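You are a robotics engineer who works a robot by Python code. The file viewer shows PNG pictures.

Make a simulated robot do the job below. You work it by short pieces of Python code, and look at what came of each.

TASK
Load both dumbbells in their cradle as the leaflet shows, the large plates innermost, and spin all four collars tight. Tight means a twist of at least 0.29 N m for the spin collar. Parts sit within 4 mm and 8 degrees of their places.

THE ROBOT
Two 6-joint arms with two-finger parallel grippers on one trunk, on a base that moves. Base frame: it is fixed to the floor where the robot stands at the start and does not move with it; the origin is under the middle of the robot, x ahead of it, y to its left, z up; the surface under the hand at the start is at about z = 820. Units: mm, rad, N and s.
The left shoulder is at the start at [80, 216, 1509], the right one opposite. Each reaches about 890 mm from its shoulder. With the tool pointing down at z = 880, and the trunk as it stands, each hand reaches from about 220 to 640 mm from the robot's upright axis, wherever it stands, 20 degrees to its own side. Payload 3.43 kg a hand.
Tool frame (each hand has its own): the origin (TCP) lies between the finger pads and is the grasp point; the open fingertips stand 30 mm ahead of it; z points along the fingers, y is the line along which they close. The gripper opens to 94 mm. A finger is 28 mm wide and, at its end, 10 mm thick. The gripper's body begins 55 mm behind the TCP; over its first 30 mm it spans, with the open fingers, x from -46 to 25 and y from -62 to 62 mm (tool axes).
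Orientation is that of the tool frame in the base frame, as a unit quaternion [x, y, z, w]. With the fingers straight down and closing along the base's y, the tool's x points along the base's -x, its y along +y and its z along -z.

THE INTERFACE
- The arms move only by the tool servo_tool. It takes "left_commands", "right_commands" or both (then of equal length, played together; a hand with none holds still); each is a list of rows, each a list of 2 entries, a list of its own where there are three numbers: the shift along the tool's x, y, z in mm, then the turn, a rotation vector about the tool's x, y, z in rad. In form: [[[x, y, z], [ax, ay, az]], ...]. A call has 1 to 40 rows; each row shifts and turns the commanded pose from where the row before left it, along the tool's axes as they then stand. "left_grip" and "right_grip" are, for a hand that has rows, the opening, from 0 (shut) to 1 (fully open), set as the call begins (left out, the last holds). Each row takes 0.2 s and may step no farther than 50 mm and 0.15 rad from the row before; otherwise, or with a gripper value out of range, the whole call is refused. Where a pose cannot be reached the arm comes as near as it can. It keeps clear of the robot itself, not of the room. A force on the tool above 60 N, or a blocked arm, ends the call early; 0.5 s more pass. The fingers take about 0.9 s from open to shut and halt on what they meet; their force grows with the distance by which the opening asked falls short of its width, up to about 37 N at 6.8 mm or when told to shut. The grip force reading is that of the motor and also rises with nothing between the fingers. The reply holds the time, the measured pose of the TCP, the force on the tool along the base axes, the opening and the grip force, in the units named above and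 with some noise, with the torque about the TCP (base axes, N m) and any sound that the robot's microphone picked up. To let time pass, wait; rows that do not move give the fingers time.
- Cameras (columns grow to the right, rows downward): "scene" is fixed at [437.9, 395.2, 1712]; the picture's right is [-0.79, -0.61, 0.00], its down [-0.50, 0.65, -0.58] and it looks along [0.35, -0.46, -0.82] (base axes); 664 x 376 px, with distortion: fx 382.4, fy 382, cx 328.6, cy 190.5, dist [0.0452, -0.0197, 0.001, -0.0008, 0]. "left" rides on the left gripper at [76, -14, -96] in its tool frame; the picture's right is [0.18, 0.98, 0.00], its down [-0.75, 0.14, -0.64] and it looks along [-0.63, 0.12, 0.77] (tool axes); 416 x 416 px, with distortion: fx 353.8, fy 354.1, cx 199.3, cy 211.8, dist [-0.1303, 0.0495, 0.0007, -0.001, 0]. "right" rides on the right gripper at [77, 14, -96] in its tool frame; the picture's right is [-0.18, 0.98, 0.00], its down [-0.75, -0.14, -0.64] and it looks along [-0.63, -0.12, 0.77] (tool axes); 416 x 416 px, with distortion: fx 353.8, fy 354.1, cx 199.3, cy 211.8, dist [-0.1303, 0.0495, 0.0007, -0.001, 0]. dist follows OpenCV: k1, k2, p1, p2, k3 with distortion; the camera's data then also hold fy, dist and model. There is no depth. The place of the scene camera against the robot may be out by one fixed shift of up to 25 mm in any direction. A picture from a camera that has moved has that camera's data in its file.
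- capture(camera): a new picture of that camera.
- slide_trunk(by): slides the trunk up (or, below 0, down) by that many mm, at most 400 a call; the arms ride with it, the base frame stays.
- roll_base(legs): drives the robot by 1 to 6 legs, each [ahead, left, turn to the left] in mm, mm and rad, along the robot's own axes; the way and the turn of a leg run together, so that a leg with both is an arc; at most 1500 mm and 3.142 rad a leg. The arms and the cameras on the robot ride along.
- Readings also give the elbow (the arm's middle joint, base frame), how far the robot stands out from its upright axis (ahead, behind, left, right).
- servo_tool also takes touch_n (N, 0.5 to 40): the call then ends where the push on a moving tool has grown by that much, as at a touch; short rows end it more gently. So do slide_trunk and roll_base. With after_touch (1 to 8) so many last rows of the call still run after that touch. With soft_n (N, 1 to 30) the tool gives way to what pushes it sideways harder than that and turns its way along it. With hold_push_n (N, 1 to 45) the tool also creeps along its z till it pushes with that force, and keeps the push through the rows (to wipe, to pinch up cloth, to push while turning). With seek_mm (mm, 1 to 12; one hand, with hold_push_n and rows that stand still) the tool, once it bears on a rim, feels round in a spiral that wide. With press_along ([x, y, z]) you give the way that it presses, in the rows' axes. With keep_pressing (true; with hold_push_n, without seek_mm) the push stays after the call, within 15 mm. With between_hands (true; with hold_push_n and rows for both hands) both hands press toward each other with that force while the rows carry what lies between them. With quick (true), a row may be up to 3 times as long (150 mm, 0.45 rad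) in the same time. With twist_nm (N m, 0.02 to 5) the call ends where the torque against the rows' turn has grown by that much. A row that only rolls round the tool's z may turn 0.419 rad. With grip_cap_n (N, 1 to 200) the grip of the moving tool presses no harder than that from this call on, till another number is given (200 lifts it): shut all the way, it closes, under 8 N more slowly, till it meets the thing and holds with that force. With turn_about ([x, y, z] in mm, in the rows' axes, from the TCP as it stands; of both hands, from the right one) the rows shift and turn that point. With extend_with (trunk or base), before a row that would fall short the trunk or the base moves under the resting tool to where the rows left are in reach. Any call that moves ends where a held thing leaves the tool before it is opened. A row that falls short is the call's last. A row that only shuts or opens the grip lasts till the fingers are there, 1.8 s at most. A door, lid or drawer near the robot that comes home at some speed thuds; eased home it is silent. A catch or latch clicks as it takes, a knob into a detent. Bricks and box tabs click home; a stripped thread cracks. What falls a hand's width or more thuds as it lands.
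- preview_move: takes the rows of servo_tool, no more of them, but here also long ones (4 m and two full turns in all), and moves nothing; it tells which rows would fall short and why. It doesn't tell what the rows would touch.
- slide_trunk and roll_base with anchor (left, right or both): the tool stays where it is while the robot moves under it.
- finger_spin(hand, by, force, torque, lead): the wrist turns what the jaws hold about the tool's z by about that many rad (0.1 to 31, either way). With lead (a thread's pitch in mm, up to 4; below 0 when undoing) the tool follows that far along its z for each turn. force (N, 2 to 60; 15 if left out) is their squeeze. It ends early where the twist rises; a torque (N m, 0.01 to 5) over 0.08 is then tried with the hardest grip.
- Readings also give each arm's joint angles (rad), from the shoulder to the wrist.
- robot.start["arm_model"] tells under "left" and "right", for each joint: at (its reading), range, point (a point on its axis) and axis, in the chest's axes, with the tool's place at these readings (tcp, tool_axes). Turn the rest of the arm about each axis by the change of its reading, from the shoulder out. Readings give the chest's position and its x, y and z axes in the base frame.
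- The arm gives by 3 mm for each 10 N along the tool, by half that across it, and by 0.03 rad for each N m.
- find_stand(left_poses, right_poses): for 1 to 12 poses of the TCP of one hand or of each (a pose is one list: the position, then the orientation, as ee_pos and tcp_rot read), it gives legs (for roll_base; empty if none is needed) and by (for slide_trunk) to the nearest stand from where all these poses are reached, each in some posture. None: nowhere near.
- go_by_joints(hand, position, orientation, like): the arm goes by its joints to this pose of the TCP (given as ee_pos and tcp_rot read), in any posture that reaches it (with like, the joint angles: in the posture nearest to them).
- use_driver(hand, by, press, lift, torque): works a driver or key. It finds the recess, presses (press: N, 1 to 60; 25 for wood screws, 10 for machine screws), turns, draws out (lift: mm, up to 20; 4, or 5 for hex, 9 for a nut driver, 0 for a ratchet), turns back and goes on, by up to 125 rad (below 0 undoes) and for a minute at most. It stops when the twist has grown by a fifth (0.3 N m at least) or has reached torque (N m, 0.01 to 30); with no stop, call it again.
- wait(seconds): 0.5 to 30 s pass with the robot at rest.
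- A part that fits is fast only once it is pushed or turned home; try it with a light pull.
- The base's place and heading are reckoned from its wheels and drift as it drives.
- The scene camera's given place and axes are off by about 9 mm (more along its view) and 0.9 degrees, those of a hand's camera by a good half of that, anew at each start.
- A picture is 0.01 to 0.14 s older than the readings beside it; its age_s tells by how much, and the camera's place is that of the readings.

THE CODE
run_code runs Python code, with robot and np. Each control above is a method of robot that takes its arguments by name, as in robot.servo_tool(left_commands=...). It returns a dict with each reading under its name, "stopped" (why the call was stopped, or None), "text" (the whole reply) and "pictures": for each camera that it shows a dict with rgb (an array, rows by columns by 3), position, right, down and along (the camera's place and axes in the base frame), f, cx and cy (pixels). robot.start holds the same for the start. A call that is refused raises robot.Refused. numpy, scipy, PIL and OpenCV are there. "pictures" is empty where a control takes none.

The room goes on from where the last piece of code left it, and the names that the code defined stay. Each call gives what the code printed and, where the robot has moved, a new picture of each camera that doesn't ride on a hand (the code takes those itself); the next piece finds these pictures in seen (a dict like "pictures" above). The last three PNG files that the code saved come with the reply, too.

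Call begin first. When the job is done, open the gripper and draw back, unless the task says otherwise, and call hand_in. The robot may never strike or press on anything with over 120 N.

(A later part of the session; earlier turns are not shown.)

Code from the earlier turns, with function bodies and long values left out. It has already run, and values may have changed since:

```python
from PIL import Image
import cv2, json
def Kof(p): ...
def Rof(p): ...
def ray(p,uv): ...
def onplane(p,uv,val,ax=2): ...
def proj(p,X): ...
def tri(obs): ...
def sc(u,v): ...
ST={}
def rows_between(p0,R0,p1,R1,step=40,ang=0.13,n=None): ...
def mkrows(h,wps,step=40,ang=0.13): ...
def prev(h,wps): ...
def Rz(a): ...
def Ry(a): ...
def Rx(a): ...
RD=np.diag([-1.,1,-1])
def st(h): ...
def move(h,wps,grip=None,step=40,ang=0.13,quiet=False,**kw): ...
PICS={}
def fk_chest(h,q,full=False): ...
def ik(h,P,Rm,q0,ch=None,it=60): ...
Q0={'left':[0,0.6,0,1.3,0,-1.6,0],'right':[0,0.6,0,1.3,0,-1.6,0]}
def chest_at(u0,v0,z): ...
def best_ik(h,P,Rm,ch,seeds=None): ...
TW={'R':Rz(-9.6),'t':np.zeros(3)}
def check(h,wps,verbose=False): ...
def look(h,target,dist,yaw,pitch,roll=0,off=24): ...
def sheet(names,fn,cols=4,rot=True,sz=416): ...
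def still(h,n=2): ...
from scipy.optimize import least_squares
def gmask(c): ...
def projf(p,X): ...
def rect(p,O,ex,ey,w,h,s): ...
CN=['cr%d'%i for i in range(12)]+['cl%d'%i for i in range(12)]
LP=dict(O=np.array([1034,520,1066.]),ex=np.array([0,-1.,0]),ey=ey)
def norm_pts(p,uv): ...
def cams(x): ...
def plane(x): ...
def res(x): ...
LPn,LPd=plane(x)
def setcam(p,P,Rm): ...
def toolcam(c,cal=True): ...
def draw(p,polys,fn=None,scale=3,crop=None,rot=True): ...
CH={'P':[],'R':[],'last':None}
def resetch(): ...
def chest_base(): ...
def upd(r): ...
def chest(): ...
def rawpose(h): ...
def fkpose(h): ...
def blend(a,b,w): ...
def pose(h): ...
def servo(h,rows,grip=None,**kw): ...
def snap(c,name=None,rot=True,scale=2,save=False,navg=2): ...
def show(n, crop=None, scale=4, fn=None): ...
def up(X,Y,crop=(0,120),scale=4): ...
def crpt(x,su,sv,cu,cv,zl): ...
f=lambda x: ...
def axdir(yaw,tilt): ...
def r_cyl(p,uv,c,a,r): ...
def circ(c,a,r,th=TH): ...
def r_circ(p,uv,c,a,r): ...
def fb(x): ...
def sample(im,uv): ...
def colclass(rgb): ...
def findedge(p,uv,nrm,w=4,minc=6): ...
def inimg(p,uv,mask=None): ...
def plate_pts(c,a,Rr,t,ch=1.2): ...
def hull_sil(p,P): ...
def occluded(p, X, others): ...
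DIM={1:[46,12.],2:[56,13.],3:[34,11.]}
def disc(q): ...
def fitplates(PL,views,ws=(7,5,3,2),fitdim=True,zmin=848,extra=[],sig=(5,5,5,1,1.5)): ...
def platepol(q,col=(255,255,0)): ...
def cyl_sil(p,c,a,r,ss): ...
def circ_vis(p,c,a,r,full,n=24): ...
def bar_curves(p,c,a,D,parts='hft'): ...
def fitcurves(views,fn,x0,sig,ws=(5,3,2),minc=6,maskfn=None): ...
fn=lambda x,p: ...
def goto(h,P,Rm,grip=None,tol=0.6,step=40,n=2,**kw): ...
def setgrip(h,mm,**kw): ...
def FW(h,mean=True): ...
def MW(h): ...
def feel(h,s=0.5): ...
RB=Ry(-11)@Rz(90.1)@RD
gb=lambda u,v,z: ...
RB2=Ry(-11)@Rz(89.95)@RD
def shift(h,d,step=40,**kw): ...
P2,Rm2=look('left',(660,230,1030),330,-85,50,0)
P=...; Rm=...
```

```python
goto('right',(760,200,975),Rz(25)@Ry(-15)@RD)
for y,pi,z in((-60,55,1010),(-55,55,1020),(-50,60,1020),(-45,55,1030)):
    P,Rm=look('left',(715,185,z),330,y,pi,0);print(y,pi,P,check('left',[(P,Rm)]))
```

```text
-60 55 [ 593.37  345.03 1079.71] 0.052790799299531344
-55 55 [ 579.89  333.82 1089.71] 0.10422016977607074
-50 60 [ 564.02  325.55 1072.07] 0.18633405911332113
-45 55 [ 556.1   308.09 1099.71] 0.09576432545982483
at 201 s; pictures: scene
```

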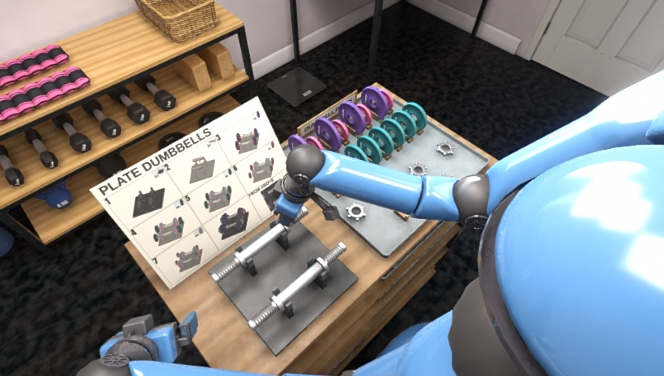

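```python
P,Rm=look('left',(720,190,1015),330,-55,55,0);move('left',[(P,Rm)]);upd(robot.wait(seconds=0.5))
def toolgrid(h,pl='xz'):
    P,Rm=pose(h);pol=[]
    for a in range(-60,141,20):
        L=np.array([[a,0,z] for z in range(-160,41,20)]) if pl=='xz' else np.array([[0,a-40,z] for z in range(-160,41,20)])
        pol.append((P+L@Rm.T,(255,0,0) if a==(0 if pl=='xz' else 40) else (255,255,0)))
    for z in range(-160,41,20):
        L=np.array([[a,0,z] for a in range(-60,141,20)]) if pl=='xz' else np.array([[0,a-40,z] for a in range(-60,141,20)])
        pol.append((P+L@Rm.T,(255,0,0) if z==0 else (255,255,0)))
    return pol
p=snap('left','gr1');p['other']=pose('right');draw(p,toolgrid('right'),'a.png',4,(0,0,416,296))
goto('right',(760,200,975),Ry(-10)@Rz(-45)@RD);upd(robot.wait(seconds=0.5))
p=snap('left','gr2');p['other']=pose('right');draw(p,toolgrid('right','yz'),'b.png',4,(0,0,416,296));
```

```text
* left hand out of reach, approached as far as the arm can row 6 (row 6: the arm would meet the robot's body; short by 5.0 mm and 0.017 rad)
left at [ 587.36  343.89 1083.  ] err [ 2.47  5.08 -1.71] deg [0.36 0.37 0.41] F [-0.2, -0.4, -0.3] gap 94.1
at 208 s; pictures: scene, a.png, b.png
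```

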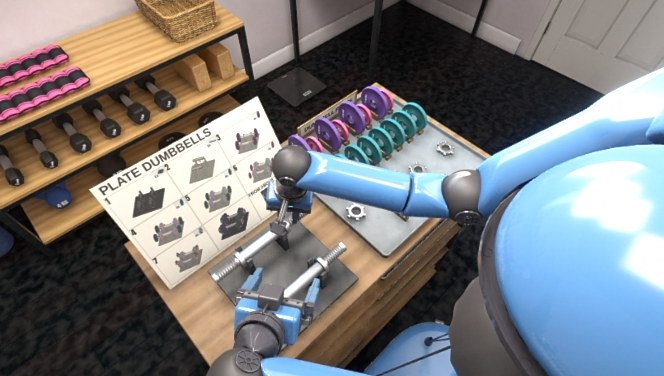

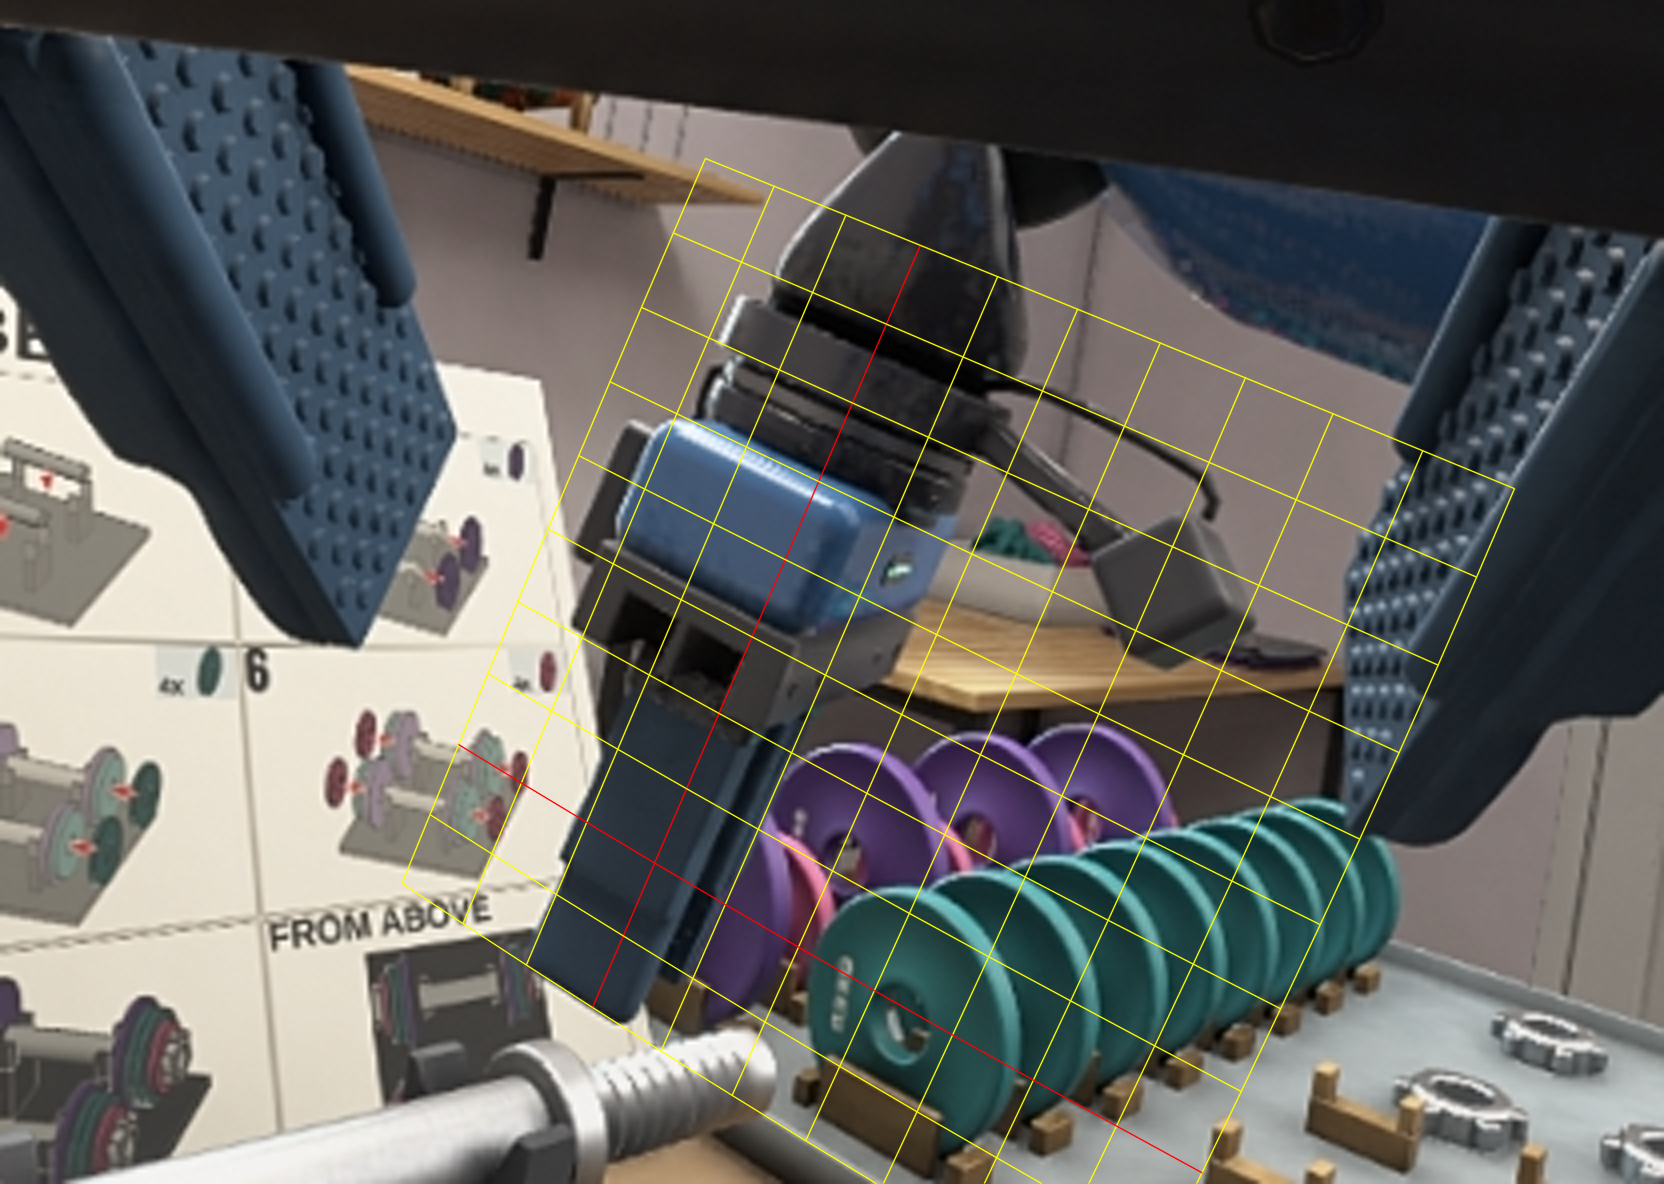

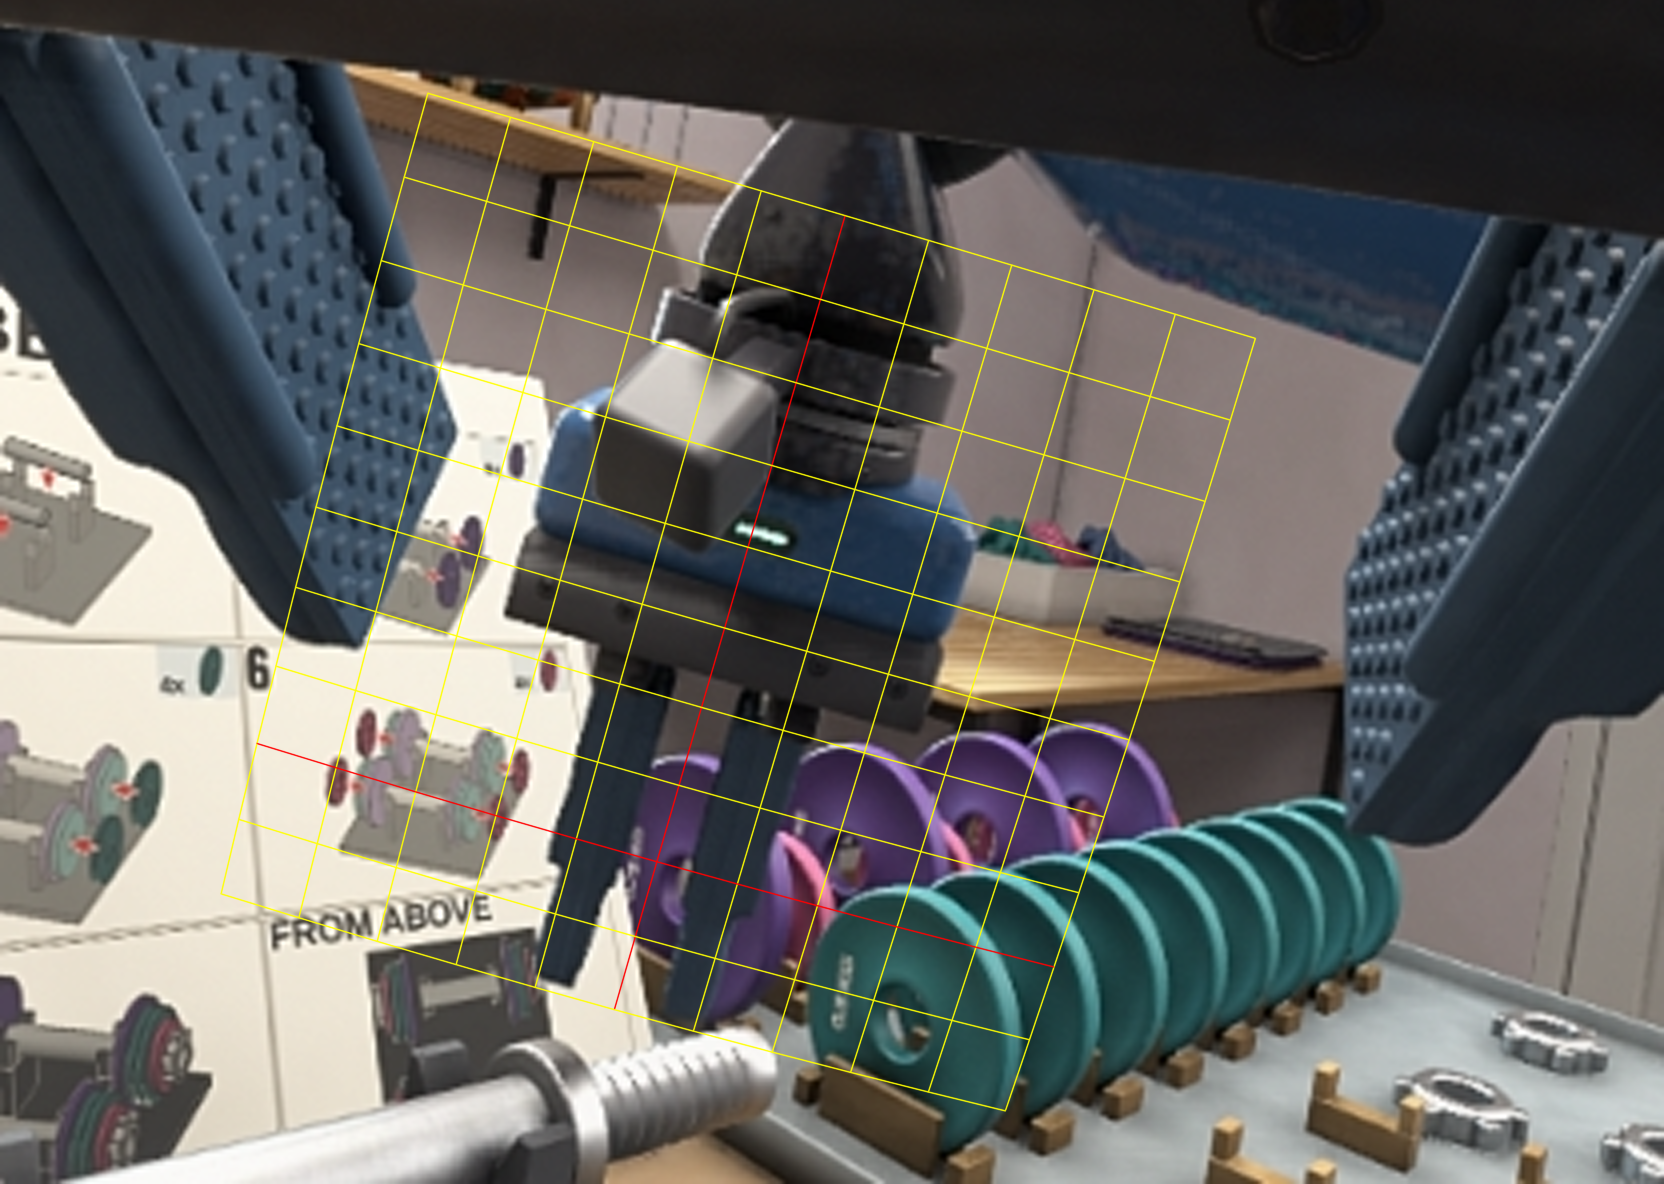

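```python
move('left',[((680,540,1040),Rz(-30)@Ry(-35)@RD)],quiet=True)
def marg(h,ch,c,leans,r=52,lifts=(0,90)):
    best=(-99,None)
    for pit in leans:
        Rm=Ry(-pit)@RD;m=9;ex=9
        for L in lifts:
            q,e,mm=ik(h,np.array(c)+[0,0,L]-r*Rm[:,2],Rm,Q0[h],ch)
            m=min(m,min(mm,q[3]-0.15) if e<1 else -e/100)
        if m>best[0]: best=(m,pit)
    return best
for u0 in(225,255):
 for z in(1460,1410,1360):
  for v0 in(100,150,190):
    ch=chest_at(u0,v0,z)
    s=''
    for c,le in(((948,-358,861),(25,35,45)),((948,-306,880),(25,35,42)),((823,-358,872),(20,30,40)),((823,6,872),(20,30,40)),((638,125,900),(20,30,40)),((778,125,900),(20,30)),((638,430,900),(20,30,40)),((778,430,900),(10,20,30))):
        m,pit=marg('right',ch,c,le);s+=' %5.2f/%d'%(m,pit)
    print('R',u0,v0,z,s)
for u0 in(225,255):
 for z in(1460,1410,1360):
  for v0 in(-20,20,60):
    ch=chest_at(u0,v0,z);s=''
    for h,c,le in(('left',(948,-150,861),(25,35,45)),('left',(948,-98,880),(25,35,42)),('left',(823,-150,872),(20,30,40)),('left',(638,430,900),(20,30,40)),('left',(778,430,900),(10,20,30)),('right',(638,210,900),(20,30,40)),('right',(778,210,900),(10,20,30))):
        m,pit=marg(h,ch,c,le);s+=' %5.2f/%d'%(m,pit)
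    print('B',u0,v0,z,s)
```

```text
R 225 100 1460   0.50/45  0.79/42  0.76/40  0.76/40  0.45/40  0.45/30  0.42/30 -0.40/30
R 225 150 1460  -0.05/45  0.63/42  0.75/40  0.72/40  0.35/40  0.45/30  0.48/40 -0.09/30
R 225 190 1460  -0.33/45  0.44/42  0.76/40  0.70/40  0.29/30  0.46/30  0.45/40  0.56/30
R 225 100 1410   0.81/45  0.82/42  0.62/40  0.64/40  0.33/40  0.31/30  0.44/40 -0.26/30
R 225 150 1410   0.62/45  0.83/42  0.62/40  0.60/40  0.23/40  0.31/30  0.37/40  0.49/30
R 225 190 1410   0.35/45  0.75/42  0.63/40  0.58/40  0.18/30  0.31/30  0.33/40  0.46/30
R 225 100 1360   0.80/45  0.68/42  0.48/40  0.50/40  0.18/40  0.17/30  0.34/40 -0.04/30
R 225 150 1360   0.82/45  0.70/42  0.49/40  0.50/40  0.13/40  0.16/30  0.27/40  0.42/30
R 225 190 1360   0.69/45  0.72/42  0.50/40  0.48/40  0.06/40  0.16/30  0.23/40  0.35/30
R 255 100 1460   0.72/45  0.91/42  0.72/40  0.67/40  0.41/40  0.42/30  0.47/40 -0.33/30
R 255 150 1460   0.50/45  0.83/42  0.71/40  0.63/40  0.31/40  0.43/30  0.44/40  0.35/30
R 255 190 1460  -0.02/45  0.68/42  0.71/40  0.61/40  0.24/40  0.44/30  0.40/40  0.53/30
R 255 100 1410   0.88/45  0.77/42  0.58/40  0.55/40  0.29/40  0.28/30  0.39/40 -0.23/20
R 255 150 1410   0.81/45  0.77/42  0.58/40  0.51/40  0.19/40  0.28/30  0.33/40  0.47/30
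R 255 190 1410   0.63/45  0.79/42  0.58/40  0.49/40  0.12/30  0.28/30  0.29/40  0.41/30
R 255 100 1360   0.75/45  0.63/42  0.45/40  0.45/40  0.14/40  0.13/30  0.29/40  0.42/30
R 255 150 1360   0.76/45  0.64/42  0.45/40  0.40/40  0.08/40  0.12/30  0.22/40  0.36/30
R 255 190 1360   0.78/45  0.66/42  0.46/40  0.39/40  0.01/30  0.12/30  0.18/40  0.29/30
B 225 -20 1460  -0.40/45  0.33/42  0.76/40  0.44/40  0.45/30  0.44/40  0.58/30
B 225 20 1460  -0.61/45 -0.18/42  0.67/40  0.36/40  0.45/30  0.42/40  0.53/30
B 225 60 1460  -0.82/45 -0.43/42  0.34/40  0.30/30  0.46/30  0.41/40  0.49/30
B 225 -20 1410   0.11/45  0.69/42  0.63/40  0.32/40  0.31/30  0.33/40  0.45/30
B 225 20 1410  -0.25/45  0.48/42  0.65/40  0.24/40  0.31/30  0.30/40  0.40/30
B 225 60 1410  -0.48/45 -0.23/35  0.69/40  0.18/30  0.31/30  0.29/40  0.36/30
B 225 -20 1360   0.62/45  0.73/42  0.51/40  0.18/40  0.17/30  0.22/40  0.33/30
B 225 20 1360   0.28/45  0.74/42  0.53/40  0.14/40  0.16/30  0.19/40  0.28/30
B 225 60 1360  -0.23/45  0.51/42  0.57/40  0.06/40  0.16/30  0.17/40  0.24/30
B 255 -20 1460  -0.24/35  0.63/42  0.71/40  0.40/40  0.42/30  0.39/40  0.52/30
B 255 20 1460  -0.36/45  0.36/42  0.73/40  0.32/40  0.43/30  0.37/40  0.48/30
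B 255 60 1460  -0.58/45 -0.17/42  0.57/40  0.25/40  0.44/30  0.37/40  0.45/30
B 255 -20 1410   0.55/45  0.79/42  0.58/40  0.28/40  0.27/30  0.28/40  0.39/30
B 255 20 1410  -0.02/45  0.71/42  0.60/40  0.19/40  0.28/30  0.26/40  0.35/30
B 255 60 1410  -0.29/45  0.47/42  0.63/40  0.12/30  0.28/30  0.25/40  0.32/30
B 255 -20 1360   0.79/45  0.66/42  0.46/40  0.14/40  0.13/30  0.17/40  0.28/30
B 255 20 1360   0.60/45  0.69/42  0.48/40  0.09/40  0.12/30  0.15/40  0.23/30
B 255 60 1360   0.07/45  0.72/42  0.51/40  0.01/30  0.12/30  0.13/40  0.19/30
at 209 s; pictures: scene
```

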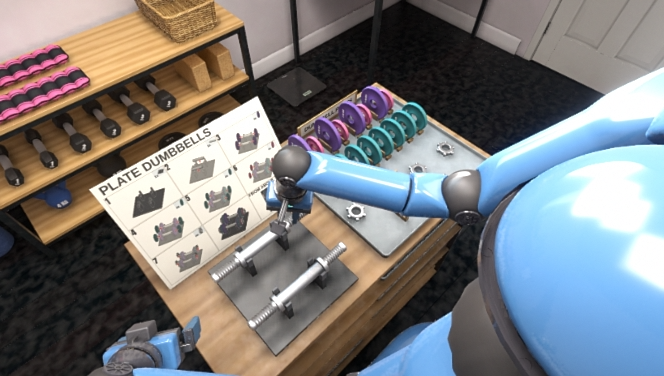

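```python
ex=np.array([0,-1.,0]);ex=ex-(ex@LPn)*LPn;ex/=np.linalg.norm(ex);ey2=np.cross(LPn,ex)
if ey2[2]>0: ey2=-ey2
O=LP['O']-(LP['O']@LPn-LPd)*LPn;L2=dict(O=O,ex=ex,ey=ey2);print(L2)
def rgray(p):
    im,m=rect(p,L2['O'],L2['ex'],L2['ey'],460,300,2);g=cv2.cvtColor(im,cv2.COLOR_RGB2GRAY).astype(np.float32)
    m=cv2.erode(m,np.ones((7,7)))>0
    return g/max(1,np.percentile(g[m],85)) if m.any() else g,m
G=[]
for n in CN:
    g,m=rgray(PICS[n]);G.append(np.where(m,g,np.nan))
import warnings;warnings.simplefilter('ignore')
G=np.array(G);cnt=np.isfinite(G).sum(0);MOS=np.nan_to_num(np.nanmedian(G,0),nan=1).astype(np.float32)
ok=cv2.erode((cnt>=4).astype(np.uint8),np.ones((41,41)));ok[545:]=0;ok[:,:120]=0;ok[:,850:]=0
FT=cv2.goodFeaturesToTrack(MOS,200,0.02,14,mask=ok).reshape(-1,2).astype(int)
vis=cv2.cvtColor(np.clip(MOS*220,0,255).astype(np.uint8),cv2.COLOR_GRAY2RGB)
for f in FT: cv2.circle(vis,tuple(f.tolist()),2,(255,0,0),-1)
Image.fromarray(vis).save('a.png')
def leafmatch(p,sr=24,hw=16):
    g,m=rgray(p);X=[];U=[]
    for x,y in FT:
        x0,x1,y0,y1=x-hw-sr,x+hw+sr+1,y-hw-sr,y+hw+sr+1
        if x0<0 or y0<0 or x1>920 or y1>600: continue
        c=cv2.matchTemplate(g[y0:y1,x0:x1],MOS[y-hw:y+hw+1,x-hw:x+hw+1],cv2.TM_CCOEFF_NORMED);j,i=np.unravel_index(c.argmax(),c.shape)
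        if c[j,i]<0.85 or min(i,j)==0 or max(i,j)==2*sr: continue
        xx,yy=x+i-sr,y+j-sr
        if not m[yy-hw:yy+hw+1,xx-hw:xx+hw+1].all(): continue
        dx=0.5*(c[j,i-1]-c[j,i+1])/(c[j,i-1]-2*c[j,i]+c[j,i+1]);dy=0.5*(c[j-1,i]-c[j+1,i])/(c[j-1,i]-2*c[j,i]+c[j+1,i])
        X.append(L2['O']+x/2*L2['ex']+y/2*L2['ey']);U.append(projf(p,L2['O']+(xx+dx)/2*L2['ex']+(yy+dy)/2*L2['ey'])[0])
    return np.array(X),np.array(U)
CC=np.array([800,276,900.])
def locate(ps,sr=24):
    # finds (d,yaw): a true point X appears at Rz(yaw)(X-CC)+CC+d in the present frame
    ms=[(p,)+leafmatch(p,sr) for p in ps];ms=[m for m in ms if len(m[1])>5]
    f=lambda x:np.concatenate([(projf(p,(X-CC)@Rz(x[3]).T+CC+x[:3])-U).ravel() for p,X,U in ms])
    s=least_squares(f,np.zeros(4),loss='soft_l1',f_scale=0.5);return s.x,[len(m[1]) for m in ms],s.fun.std()
print(locate([PICS['cl0']]),locate([PICS['cr1']]),locate([PICS['cr0'],PICS['cl1'],PICS['cl4']]))
```

```text
{'O': array([1012.86,  520.01, 1078.21]), 'ex': array([-0., -1.,  0.]), 'ey': array([-0.5 , -0.  , -0.87])}
(array([-0.02,  0.04, -0.  , -0.02]), [103], np.float64(0.094064835201976)) (array([ 0.12,  0.01, -0.1 ,  0.02]), [103], np.float64(0.06501761283709205)) (array([ 0.01,  0.05,  0.01, -0.02]), [111, 91, 136], np.float64(0.42140213356125333))
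at 209 s; pictures: a.png
```

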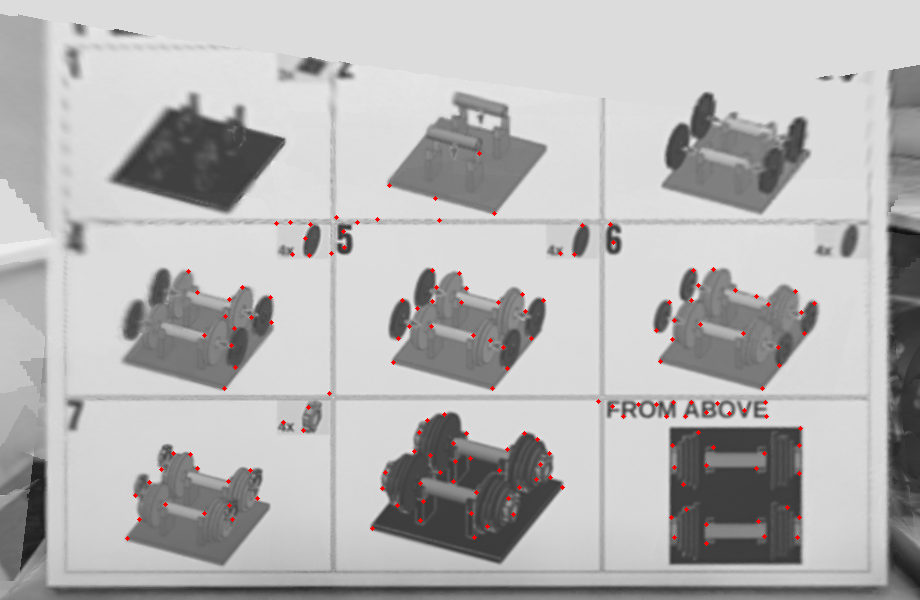

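```python
move('right',[((740,130,1075),Ry(-28)@RD)],grip=1,quiet=True)
move('left',[((700,500,1085),Rz(-15)@Ry(-35)@RD)],quiet=True)
upd(robot.roll_base(legs=[[14,65,0]]));print(ST['stopped'],ST['robot x, y, heading'])
upd(robot.slide_trunk(by=-45));resetch();upd(dict(ST));print(chest()[0])
def relocate(views,apply=True):
    ps=[]
    for h,(t,d,y,pi,ro) in views:
        P,Rm=look(h,t,d,y,pi,ro);m=check(h,[(P,Rm)])
        if m<0.03: print('skip',P,m);continue
        move(h,[(P,Rm)],quiet=True);upd(robot.wait(seconds=0.5));ps.append(snap(h));print('  ',P,locate(ps[-1:]))
    x,n,sd=locate(ps);print('locate',x,n,sd)
    if apply:
        Rr=Rz(x[3]);tt=CC+x[:3]-Rr@CC   # Xold=Rr Xtrue+tt
        TW['t']=TW['t']+TW['R']@tt;TW['R']=TW['R']@Rr
    return ps
ps=relocate([('right',v) for v in[((900,200,920),290,0,35,0),((900,250,920),290,30,35,0),((910,340,920),290,20,35,0),((910,330,920),290,-10,35,0),((900,180,920),290,-20,35,0)]])
print(chest())
```

```text
(chest moved [26.41 66.99 -0.29] )
None [262.1, 125.1, -0.165]
  (chest moved [ -0.7  -3.2 -43.9] )
[ 238.34  168.51 1414.5 ]
  (chest moved [-1.1 -2.9 -0.9] )
   [ 770.51  220.55 1033.25] (array([-0.31,  0.55,  0.28,  0.07]), [105], np.float64(0.09823754876251396))
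   [ 777.58  203.05 1033.25] (array([-0.48,  0.27, -0.1 ,  0.04]), [119], np.float64(0.1722604578563052))
   [ 781.29  315.02 1033.25] (array([ 0.12,  0.17, -0.02, -0.02]), [96], np.float64(1.0170397534916142))
   [ 786.05  372.73 1033.25] (array([-0.01, -0.61, -0.34, -0.04]), [100], np.float64(0.22522352389492087))
   [ 785.35  243.6  1033.25] (array([-0.01,  0.19, -0.68,  0.02]), [79], np.float64(0.0945656381682218))
locate [-0.41  0.31  0.08 -0.02] [105, 119, 96, 100, 79] 0.6302614055901841
(array([ 238.31,  164.96, 1413.52]), array([[ 1.,  0.,  0.],
       [-0.,  1., -0.],
       [-0.,  0.,  1.]]))
at 223 s; pictures: scene
```

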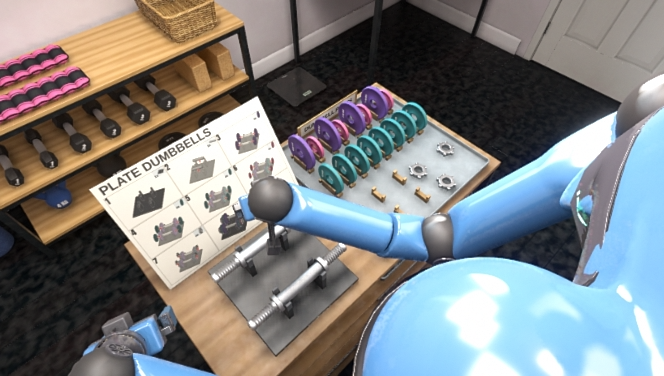

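```python
def upd(r):
    for k,v in r.items():
        if k!='pictures': ST[k]=v
    if 'chest position' in r:
        c=np.array(r['chest position']);C=np.array(r['chest axes']).T
        if CH['P'] and np.linalg.norm(c-np.mean(CH['P'],0))>5.5: print('  (chest moved',c-np.mean(CH['P'],0),')');resetch()
        if not CH['P'] or np.linalg.norm(c-CH['P'][-1])>0.25: CH['P'].append(c);CH['R'].append(C)
    return r
move('left',[((660,620,1040),Rz(-15)@Ry(-35)@RD)],quiet=True)
names=[]
for i,(t,d,y,pi,ro) in enumerate([((720,180,900),240,0,12,0),((720,180,900),240,55,25,0),((730,370,900),240,0,15,0),((720,380,900),240,-30,20,0)]):
    P,Rm=look('right',t,d,y,pi,ro);m=check('right',[(P,Rm)]);print(P,m)
    if m>0.01: move('right',[(P,Rm)],quiet=True);upd(robot.wait(seconds=0.5));snap('right','bb%d'%i);names.append('bb%d'%i)
BD=[14,21,12.5,60,70,137.5]
fnb=lambda x,p:bar_curves(p,x[0:3],axdir(x[3],0),x[8:],'ft')+bar_curves(p,x[4:7],axdir(x[7],0),x[8:],'ft')
BC,info=fitcurves([PICS[n] for n in names],fnb,[777.9,276,900,0,637.9,276,900,0]+BD,[2]*14,ws=(4,3,2));print(BC,info)
ims=[draw(PICS[n],[(c,(255,0,0)) for c in fnb(BC,PICS[n])],None,2,(0,0,416,296)) for n in names]
Image.fromarray(np.vstack([np.hstack(ims[:2]),np.hstack(ims[2:4])])).save('a.png')
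```

```text
[ 674.24  194.59 1014.68] 0.011565864743883214
[ 667.67  130.71 1001.45] 0.0939614064071721
[ 678.3   384.59 1012.13] 0.20893291755060717
[ 674.23  423.28 1007.19] 0.22161422161001987
  * right hand out of reach, approached as far as the arm can row 3 (row 3: the arm would meet the robot's body; short by 8.0 mm and 0.105 rad)
right at [ 675.57  398.27 1009.77] err [  1.34 -25.01   2.58] deg [ 0.92  2.85 18.4 ] F [0.7, -0.7, 0.0] gap 93.7
[779.16 274.63 899.06   0.24 638.36 276.14 898.85   0.06  14.    21.57  11.72  59.99  70.65 138.62] (305, 0.56)
at 233 s; pictures: scene, a.png
```

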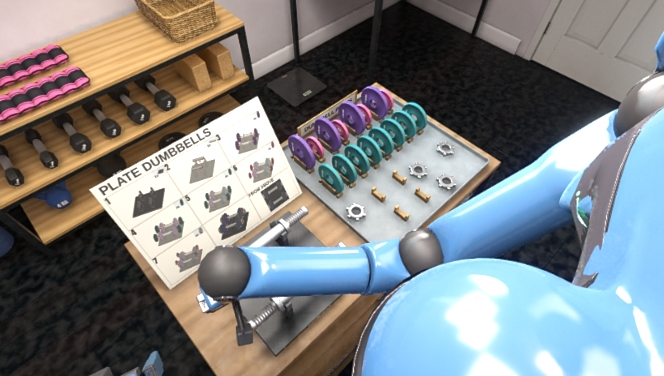

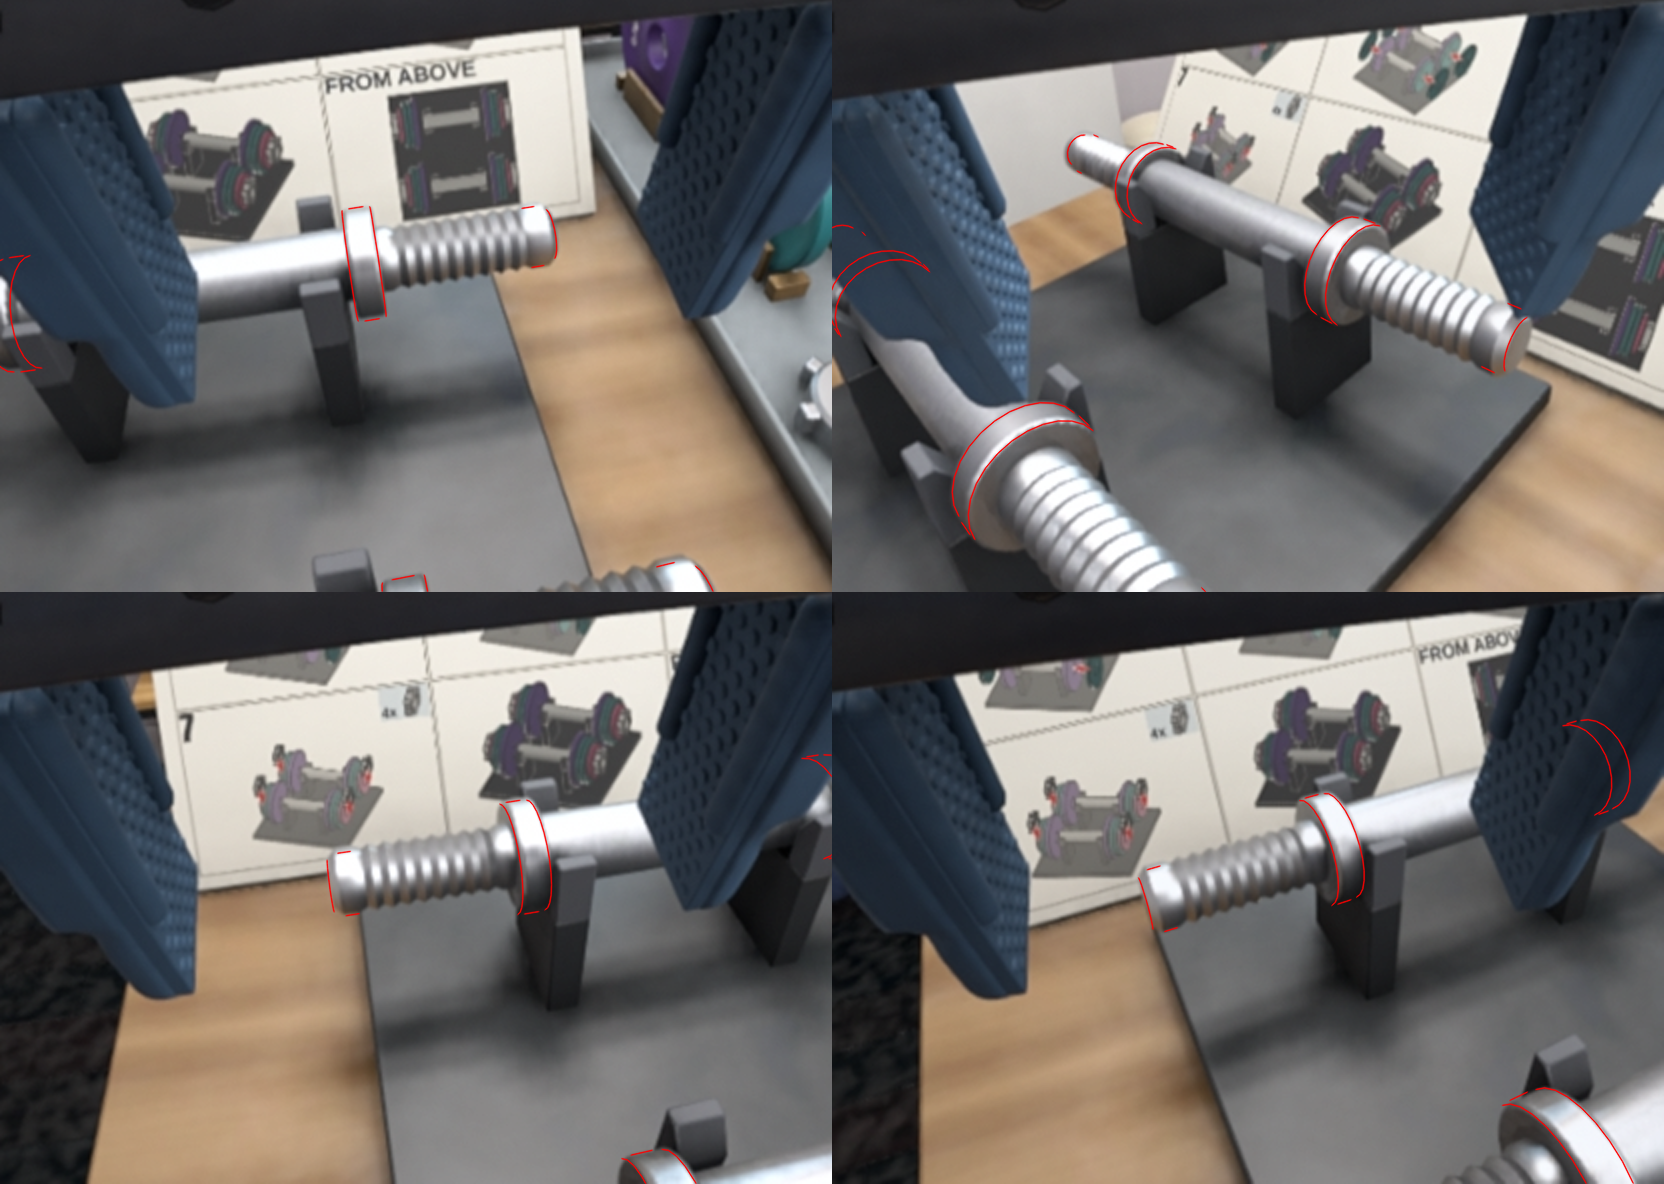

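```python
move('right',[((700,300,1030),Ry(-25)@RD)],quiet=True)
def pv(h,wps):
    rows,_,_=mkrows(h,wps,150,0.4);return robot.preview_move(**{h+'_commands':rows})['text'][:230]
for u in(638,778):
  for pit in(0,10,20,30):
    Rm=Ry(-pit)@RD;g=lambda v,z:np.array([u,v,z])-52*Rm[:,2]
    print(u,pit,'L',pv('right',[(g(430,990),Rm),(g(430,900),Rm),(g(350,900),Rm)]))
  for pit in(20,30):
    Rm=Ry(-pit)@RD;g=lambda v,z:np.array([u,v,z])-52*Rm[:,2]
    print(u,pit,'R',pv('right',[(g(120,990),Rm),(g(120,900),Rm),(g(200,900),Rm)]))
```

```text
638 0 L every row is in reach
638 10 L right hand would fall short: row 1, 2, 3 (row 1: the arm would meet the robot's body; short by 53.0 mm and 0.087 rad; another posture of the arm reaches the last pose; with extend_with the robot looks for a place from which the ro
638 20 L right hand would fall short: row 1, 2, 3, 4 (row 1: the arm would meet the robot's body; short by 6.0 mm and 0.0 rad; no clear posture reaches the last pose from here; it does with the base 0.0 mm ahead and 100.0 to the left; it d
638 30 L right hand would fall short: row 1, 2, 3, 4 (row 1: the arm would meet the robot's body; short by 22.0 mm and 0.017 rad; no clear posture reaches the last pose from here; it does with the base 0.0 mm ahead and 100.0 to the left; i
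638 20 R every row is in reach
638 30 R every row is in reach
778 0 L right hand would fall short: row 3 (row 3: the arm is stretched; short by 89.0 mm and 0.0 rad; another posture of the arm reaches the last pose; with extend_with the robot looks for a place from which the rows are in reach)
778 10 L every row is in reach
778 20 L every row is in reach
778 30 L every row is in reach
778 20 R every row is in reach
778 30 R every row is in reach
at 234 s; pictures: scene
```

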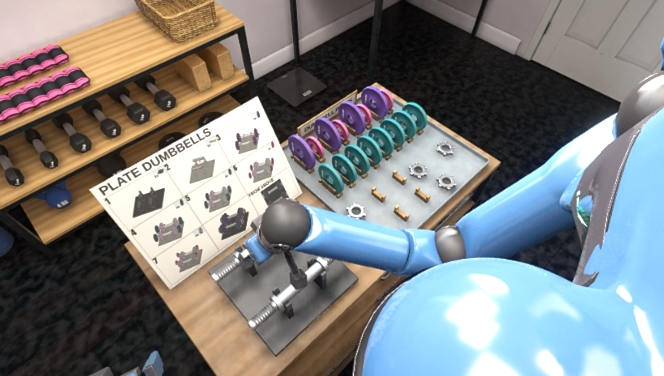

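```python
def gp(u,v,z,pit,r=52):
    Rm=Ry(-pit)@RD;return (np.array([u,v,z],float)-r*Rm[:,2],Rm)
for pit in(3,8,13):
    w=[gp(760,300,1025,30),gp(760,445,1025,28),gp(720,445,940,pit+8),gp(638,435,900,pit),gp(638,350,900,pit),gp(638,350,945,pit)]
    print(pit,check('right',w),pv('right',w))
check('right',w,True)
for w in([gp(900,-100,1020,35),gp(948,-358,980,42),gp(948,-358,861,42)],[gp(900,-100,1020,35),gp(948,-306,980,35),gp(948,-306,880,35)],[gp(900,-100,1020,35),gp(823,-358,980,25),gp(823,-358,872,25)],[gp(900,-100,1020,35),gp(948,6,980,30),gp(948,6,880,30)]):
    print(check('right',w),pv('right',w))
```

```text
3 0.05759441660839504 right hand would fall short: row 2, 4 (row 2: the arm would meet the robot's body; short by 9.0 mm and 0.0 rad; another posture of the arm reaches the last pose; with extend_with the robot looks for a place from which the rows are
8 0.09218966296704778 right hand would fall short: row 2, 3, 4, 5 (row 2: the arm would meet the robot's body; short by 9.0 mm and 0.0 rad; another posture of the arm reaches the last pose; with extend_with the robot looks for a place from which the ro
13 0.1318577581658269 right hand would fall short: row 2, 3, 4, 5 (row 2: the arm would meet the robot's body; short by 9.0 mm and 0.0 rad; another posture of the arm reaches the last pose; with extend_with the robot looks for a place from which the ro
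[ 734.    300.   1070.03] [-0.84  0.43  0.    1.73 -0.39 -1.78  0.68] 0.0 0.23
[ 735.59  445.   1070.91] [-1.    0.77  0.    1.14 -0.41 -1.63  0.91] 0.1 0.38
[701.36 445.   988.55] [-1.01  0.71  0.    1.02 -0.31 -1.54  0.99] 0.0 0.47
[626.3  435.   950.67] [-1.08  0.59  0.    1.15 -0.2  -1.63  1.05] 0.0 0.38
[626.3  350.   950.67] [-0.99  0.37  0.    1.51 -0.19 -1.75  0.94] 0.0 0.26
[626.3  350.   995.67] [-0.99  0.4   0.    1.61 -0.2  -1.88  0.92] 0.0 0.13
0.22845208066958178 every row is in reach
0.22845208066958178 every row is in reach
0.22845208066958178 every row is in reach
0.22845208066958178 every row is in reach
at 234 s; pictures: scene
```

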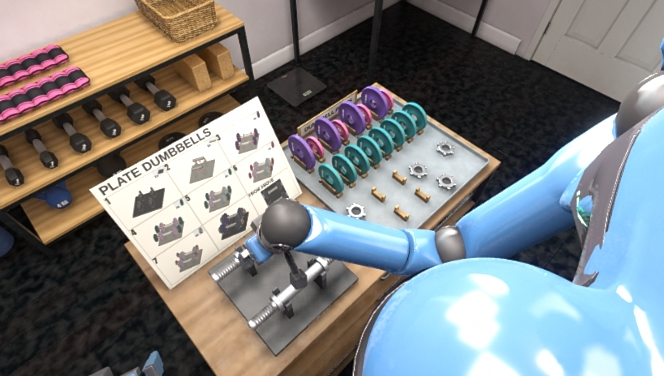

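```python
move('right',[((760,150,1050),Ry(-28)@RD)],quiet=True)
move('left',[((700,520,1050),Rz(-15)@Ry(-35)@RD)],quiet=True)
upd(robot.roll_base(legs=[[-43,-5,0],[0,0,0.244]]));print(ST['stopped'],ST['robot x, y, heading']);resetch();upd(dict(ST))
RV=[('right',v) for v in[((900,200,920),290,0,35,0),((900,250,920),290,30,35,0),((910,340,920),290,20,35,0),((910,330,920),290,-10,35,0),((900,180,920),290,-20,35,0)]]
ps=relocate(RV);print(chest())
for pit in(15,22,30):
    w=[gp(760,300,1025,30),gp(740,445,1025,30),gp(638,445,1025,pit+8),gp(638,435,900,pit),gp(638,350,900,pit),gp(638,350,945,pit)]
    print(pit,check('right',w),pv('right',w))
for w in([gp(760,445,1025,30),gp(778,435,900,22)],[gp(700,110,1025,35),gp(638,115,900,30),gp(638,200,900,30),gp(638,200,950,30)],[gp(900,-100,1020,35),gp(948,-358,980,42),gp(948,-358,861,42)],[gp(900,-100,1020,35),gp(948,-306,980,35),gp(948,-306,880,35)],[gp(900,-100,1020,35),gp(823,-358,980,25),gp(823,-358,872,25)],[gp(900,-100,1020,35),gp(948,6,980,30),gp(948,6,880,30)]):
    print(check('right',w),pv('right',w))
```

```text
(chest moved [-42.48   3.77   0.98] )
None [217.9, 127.6, 0.074]
   [ 770.51  220.55 1033.25] (array([-0.27,  0.23, -0.15,  0.11]), [105], np.float64(0.07091870740509097))
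   [ 777.58  203.05 1033.25] (array([-0.45, -0.13, -0.21,  0.02]), [120], np.float64(0.6532997380370212))
   [ 781.29  315.02 1033.25] (array([-0.23, -0.05,  0.36,  0.01]), [96], np.float64(0.7098096743085941))
   [ 786.05  372.73 1033.25] (array([ 0.32,  0.32, -0.09,  0.07]), [103], np.float64(0.801672581760882))
   [ 785.35  243.6  1033.25] (array([ 0.31,  0.3 , -0.4 , -0.02]), [80], np.float64(0.09255970169507681))
locate [ 0.25  0.34 -0.31 -0.02] [105, 120, 96, 103, 80] 0.634176935057986
(array([ 194.84,  161.22, 1414.57]), array([[ 0.97, -0.24,  0.  ],
       [ 0.24,  0.97,  0.  ],
       [-0.  , -0.  ,  1.  ]]))
15 0.09633515934314718 every row is in reach
22 0.15789683782300346 every row is in reach
30 0.20796636417718561 right hand would fall short: row 3 (row 3: the arm would meet the robot's body; short by 8.0 mm and 0.017 rad; another posture of the arm reaches the last pose; with extend_with the robot looks for a place from which the rows are 
0.29551879714662066 every row is in reach
0.17810835214591636 every row is in reach
0.33810874679144964 every row is in reach
0.33810874679144964 every row is in reach
0.33810874679144964 every row is in reach
0.33810874679144964 every row is in reach
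at 248 s; pictures: scene
```

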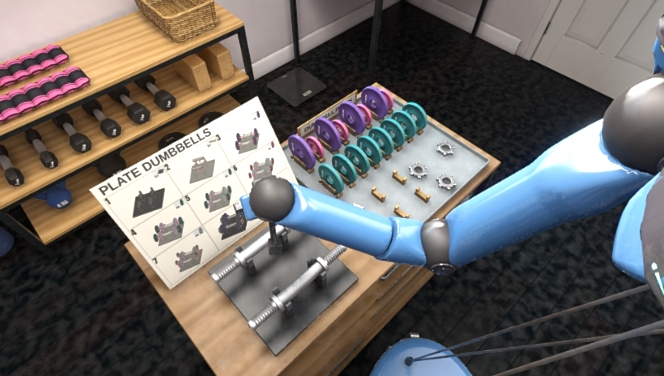

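```python
move('left',[((660,640,1030),Rz(-15)@Ry(-35)@RD)],quiet=True)
SL={}
for i in range(8):
    SL['t%d'%i]=np.array([822.9,6.3-52*i,872.0]);SL[('p%d' if i%2==0 else 'k%d')%(i//2)]=np.array([947.8,6.3-52*i,880.0 if i%2==0 else 861.1])
KIND={'t':1,'p':2,'k':3};HELD={}
def pick(name,lean,r,lift=None):
    c=SL[name];k=KIND[name[0]];top=lift or {1:985,2:1000,3:965}[k]
    p,_=pose('right');w=[]
    if p[1]>40: w.append(gp(790,20,max(1000,p[2]-50),28,r))
    w+=[gp(c[0],c[1],max(c[2]+75,top-25),lean,r)]
    m=check('right',w+[gp(*c,lean,r)]);assert m>0.03,m
    move('right',w,grip=(DIM[k][1]+16)/94,quiet=True)
    goto('right',*gp(c[0],c[1],c[2]+50,lean,r),n=1)
    rr=goto('right',*gp(*c,lean,r),step=12,touch_n=5);assert not rr['stopped']
    P1,R1=pose('right');setgrip('right',0);F,M=feel('right');P,Rm=pose('right')
    P,Rm=blend((P,Rm),(P1,R1),0.5)
    off=Rm.T@(c-P);off[1]=0;HELD.update(name=name,k=k,off=off,t=ST['right_finger_gap'])
    print('gripped',name,'gap',ST['right_finger_gap'],'F',F,'off',off)
    shift('right',[0,0,32],step=10);shift('right',[0,0,top-c[2]-32],step=30);F,M=feel('right');HELD['F']=F;print('lifted',F,M,ST['right_finger_gap'])
pick('p0',32,55);snap('right','h0',save=True)
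```

```text
gripped p0 gap 15.7 F [-0.64 -0.02  0.25] off [ 0.06  0.   54.98]
lifted [ 0.07  0.13 -7.08] [ 0.    0.23 -0.04] 15.7
at 260 s; pictures: scene, h0.png
```

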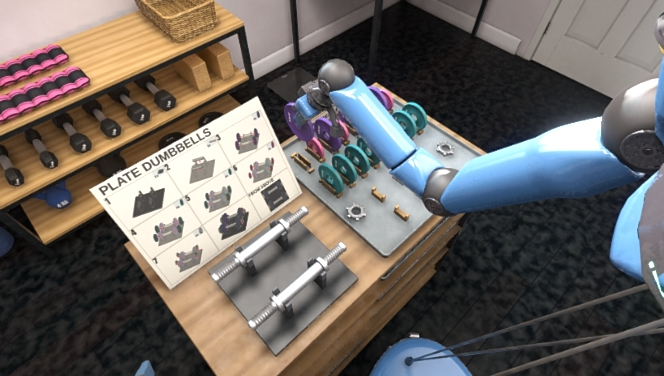

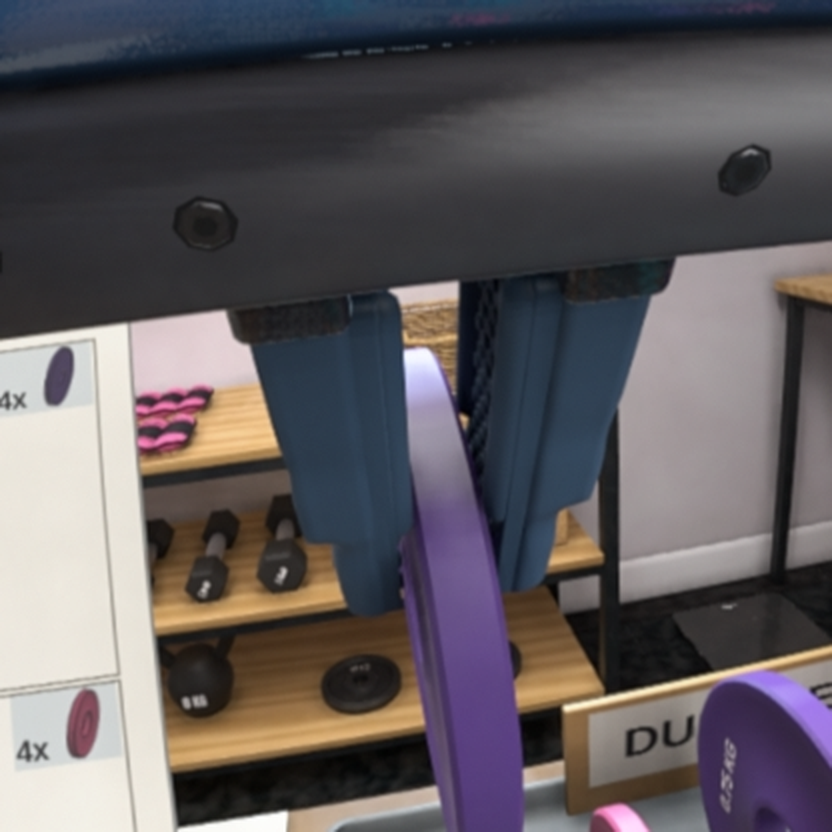

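```python
p=PICS['h0'];P,Rm=p['tcp'];c=P+Rm@HELD['off'];a=Rm[:,1]
pol=[(circ(c+a*s*5.8,a,56),(255,255,0)) for s in(-1,1)]+[(P+np.array([[14,s*7.85,-30],[14,s*7.85,30],[-14,s*7.85,30]])@Rm.T,(255,0,0)) for s in(-1,1)]
draw(p,pol,'a.png',6,(110,0,310,290))
move('right',[gp(790,20,1000,28,55),gp(779,120,985,25,55)],step=30,quiet=True)
goto('right',*gp(779,118,899.6,22,55),step=20)
P,Rm=look('left',(775,130,915),380,-55,38,0);print(P,check('left',[(P,Rm)]))
move('left',[(P,Rm)]);upd(robot.wait(seconds=0.5));p=snap('left','o1');show('o1');st('right');print(feel('right'))
```

```text
[ 626.56  287.47 1063.27] 0.20625119583240736
left at [ 625.89  288.39 1062.78] err [-0.67  0.92 -0.49] deg [ 0.26 -0.12  0.27] F [0.3, 0.0, -0.7] gap 94.1
right pos [758.55 118.59 950.3 ] z [ 0.38 -0.   -0.93] y [-0.01  1.   -0.  ] F [0.0, -0.1, -7.1] M [0.02, 0.14, -0.01] gap 15.7 gf 36.9 q [-0.148, 0.112, 0.0, 1.834, -0.143, -1.588, 0.358] t 268.8
(array([ 0.2 , -0.2 , -7.46]), array([-0.01,  0.14, -0.05]))
at 269 s; pictures: scene, a.png, o1.png
```

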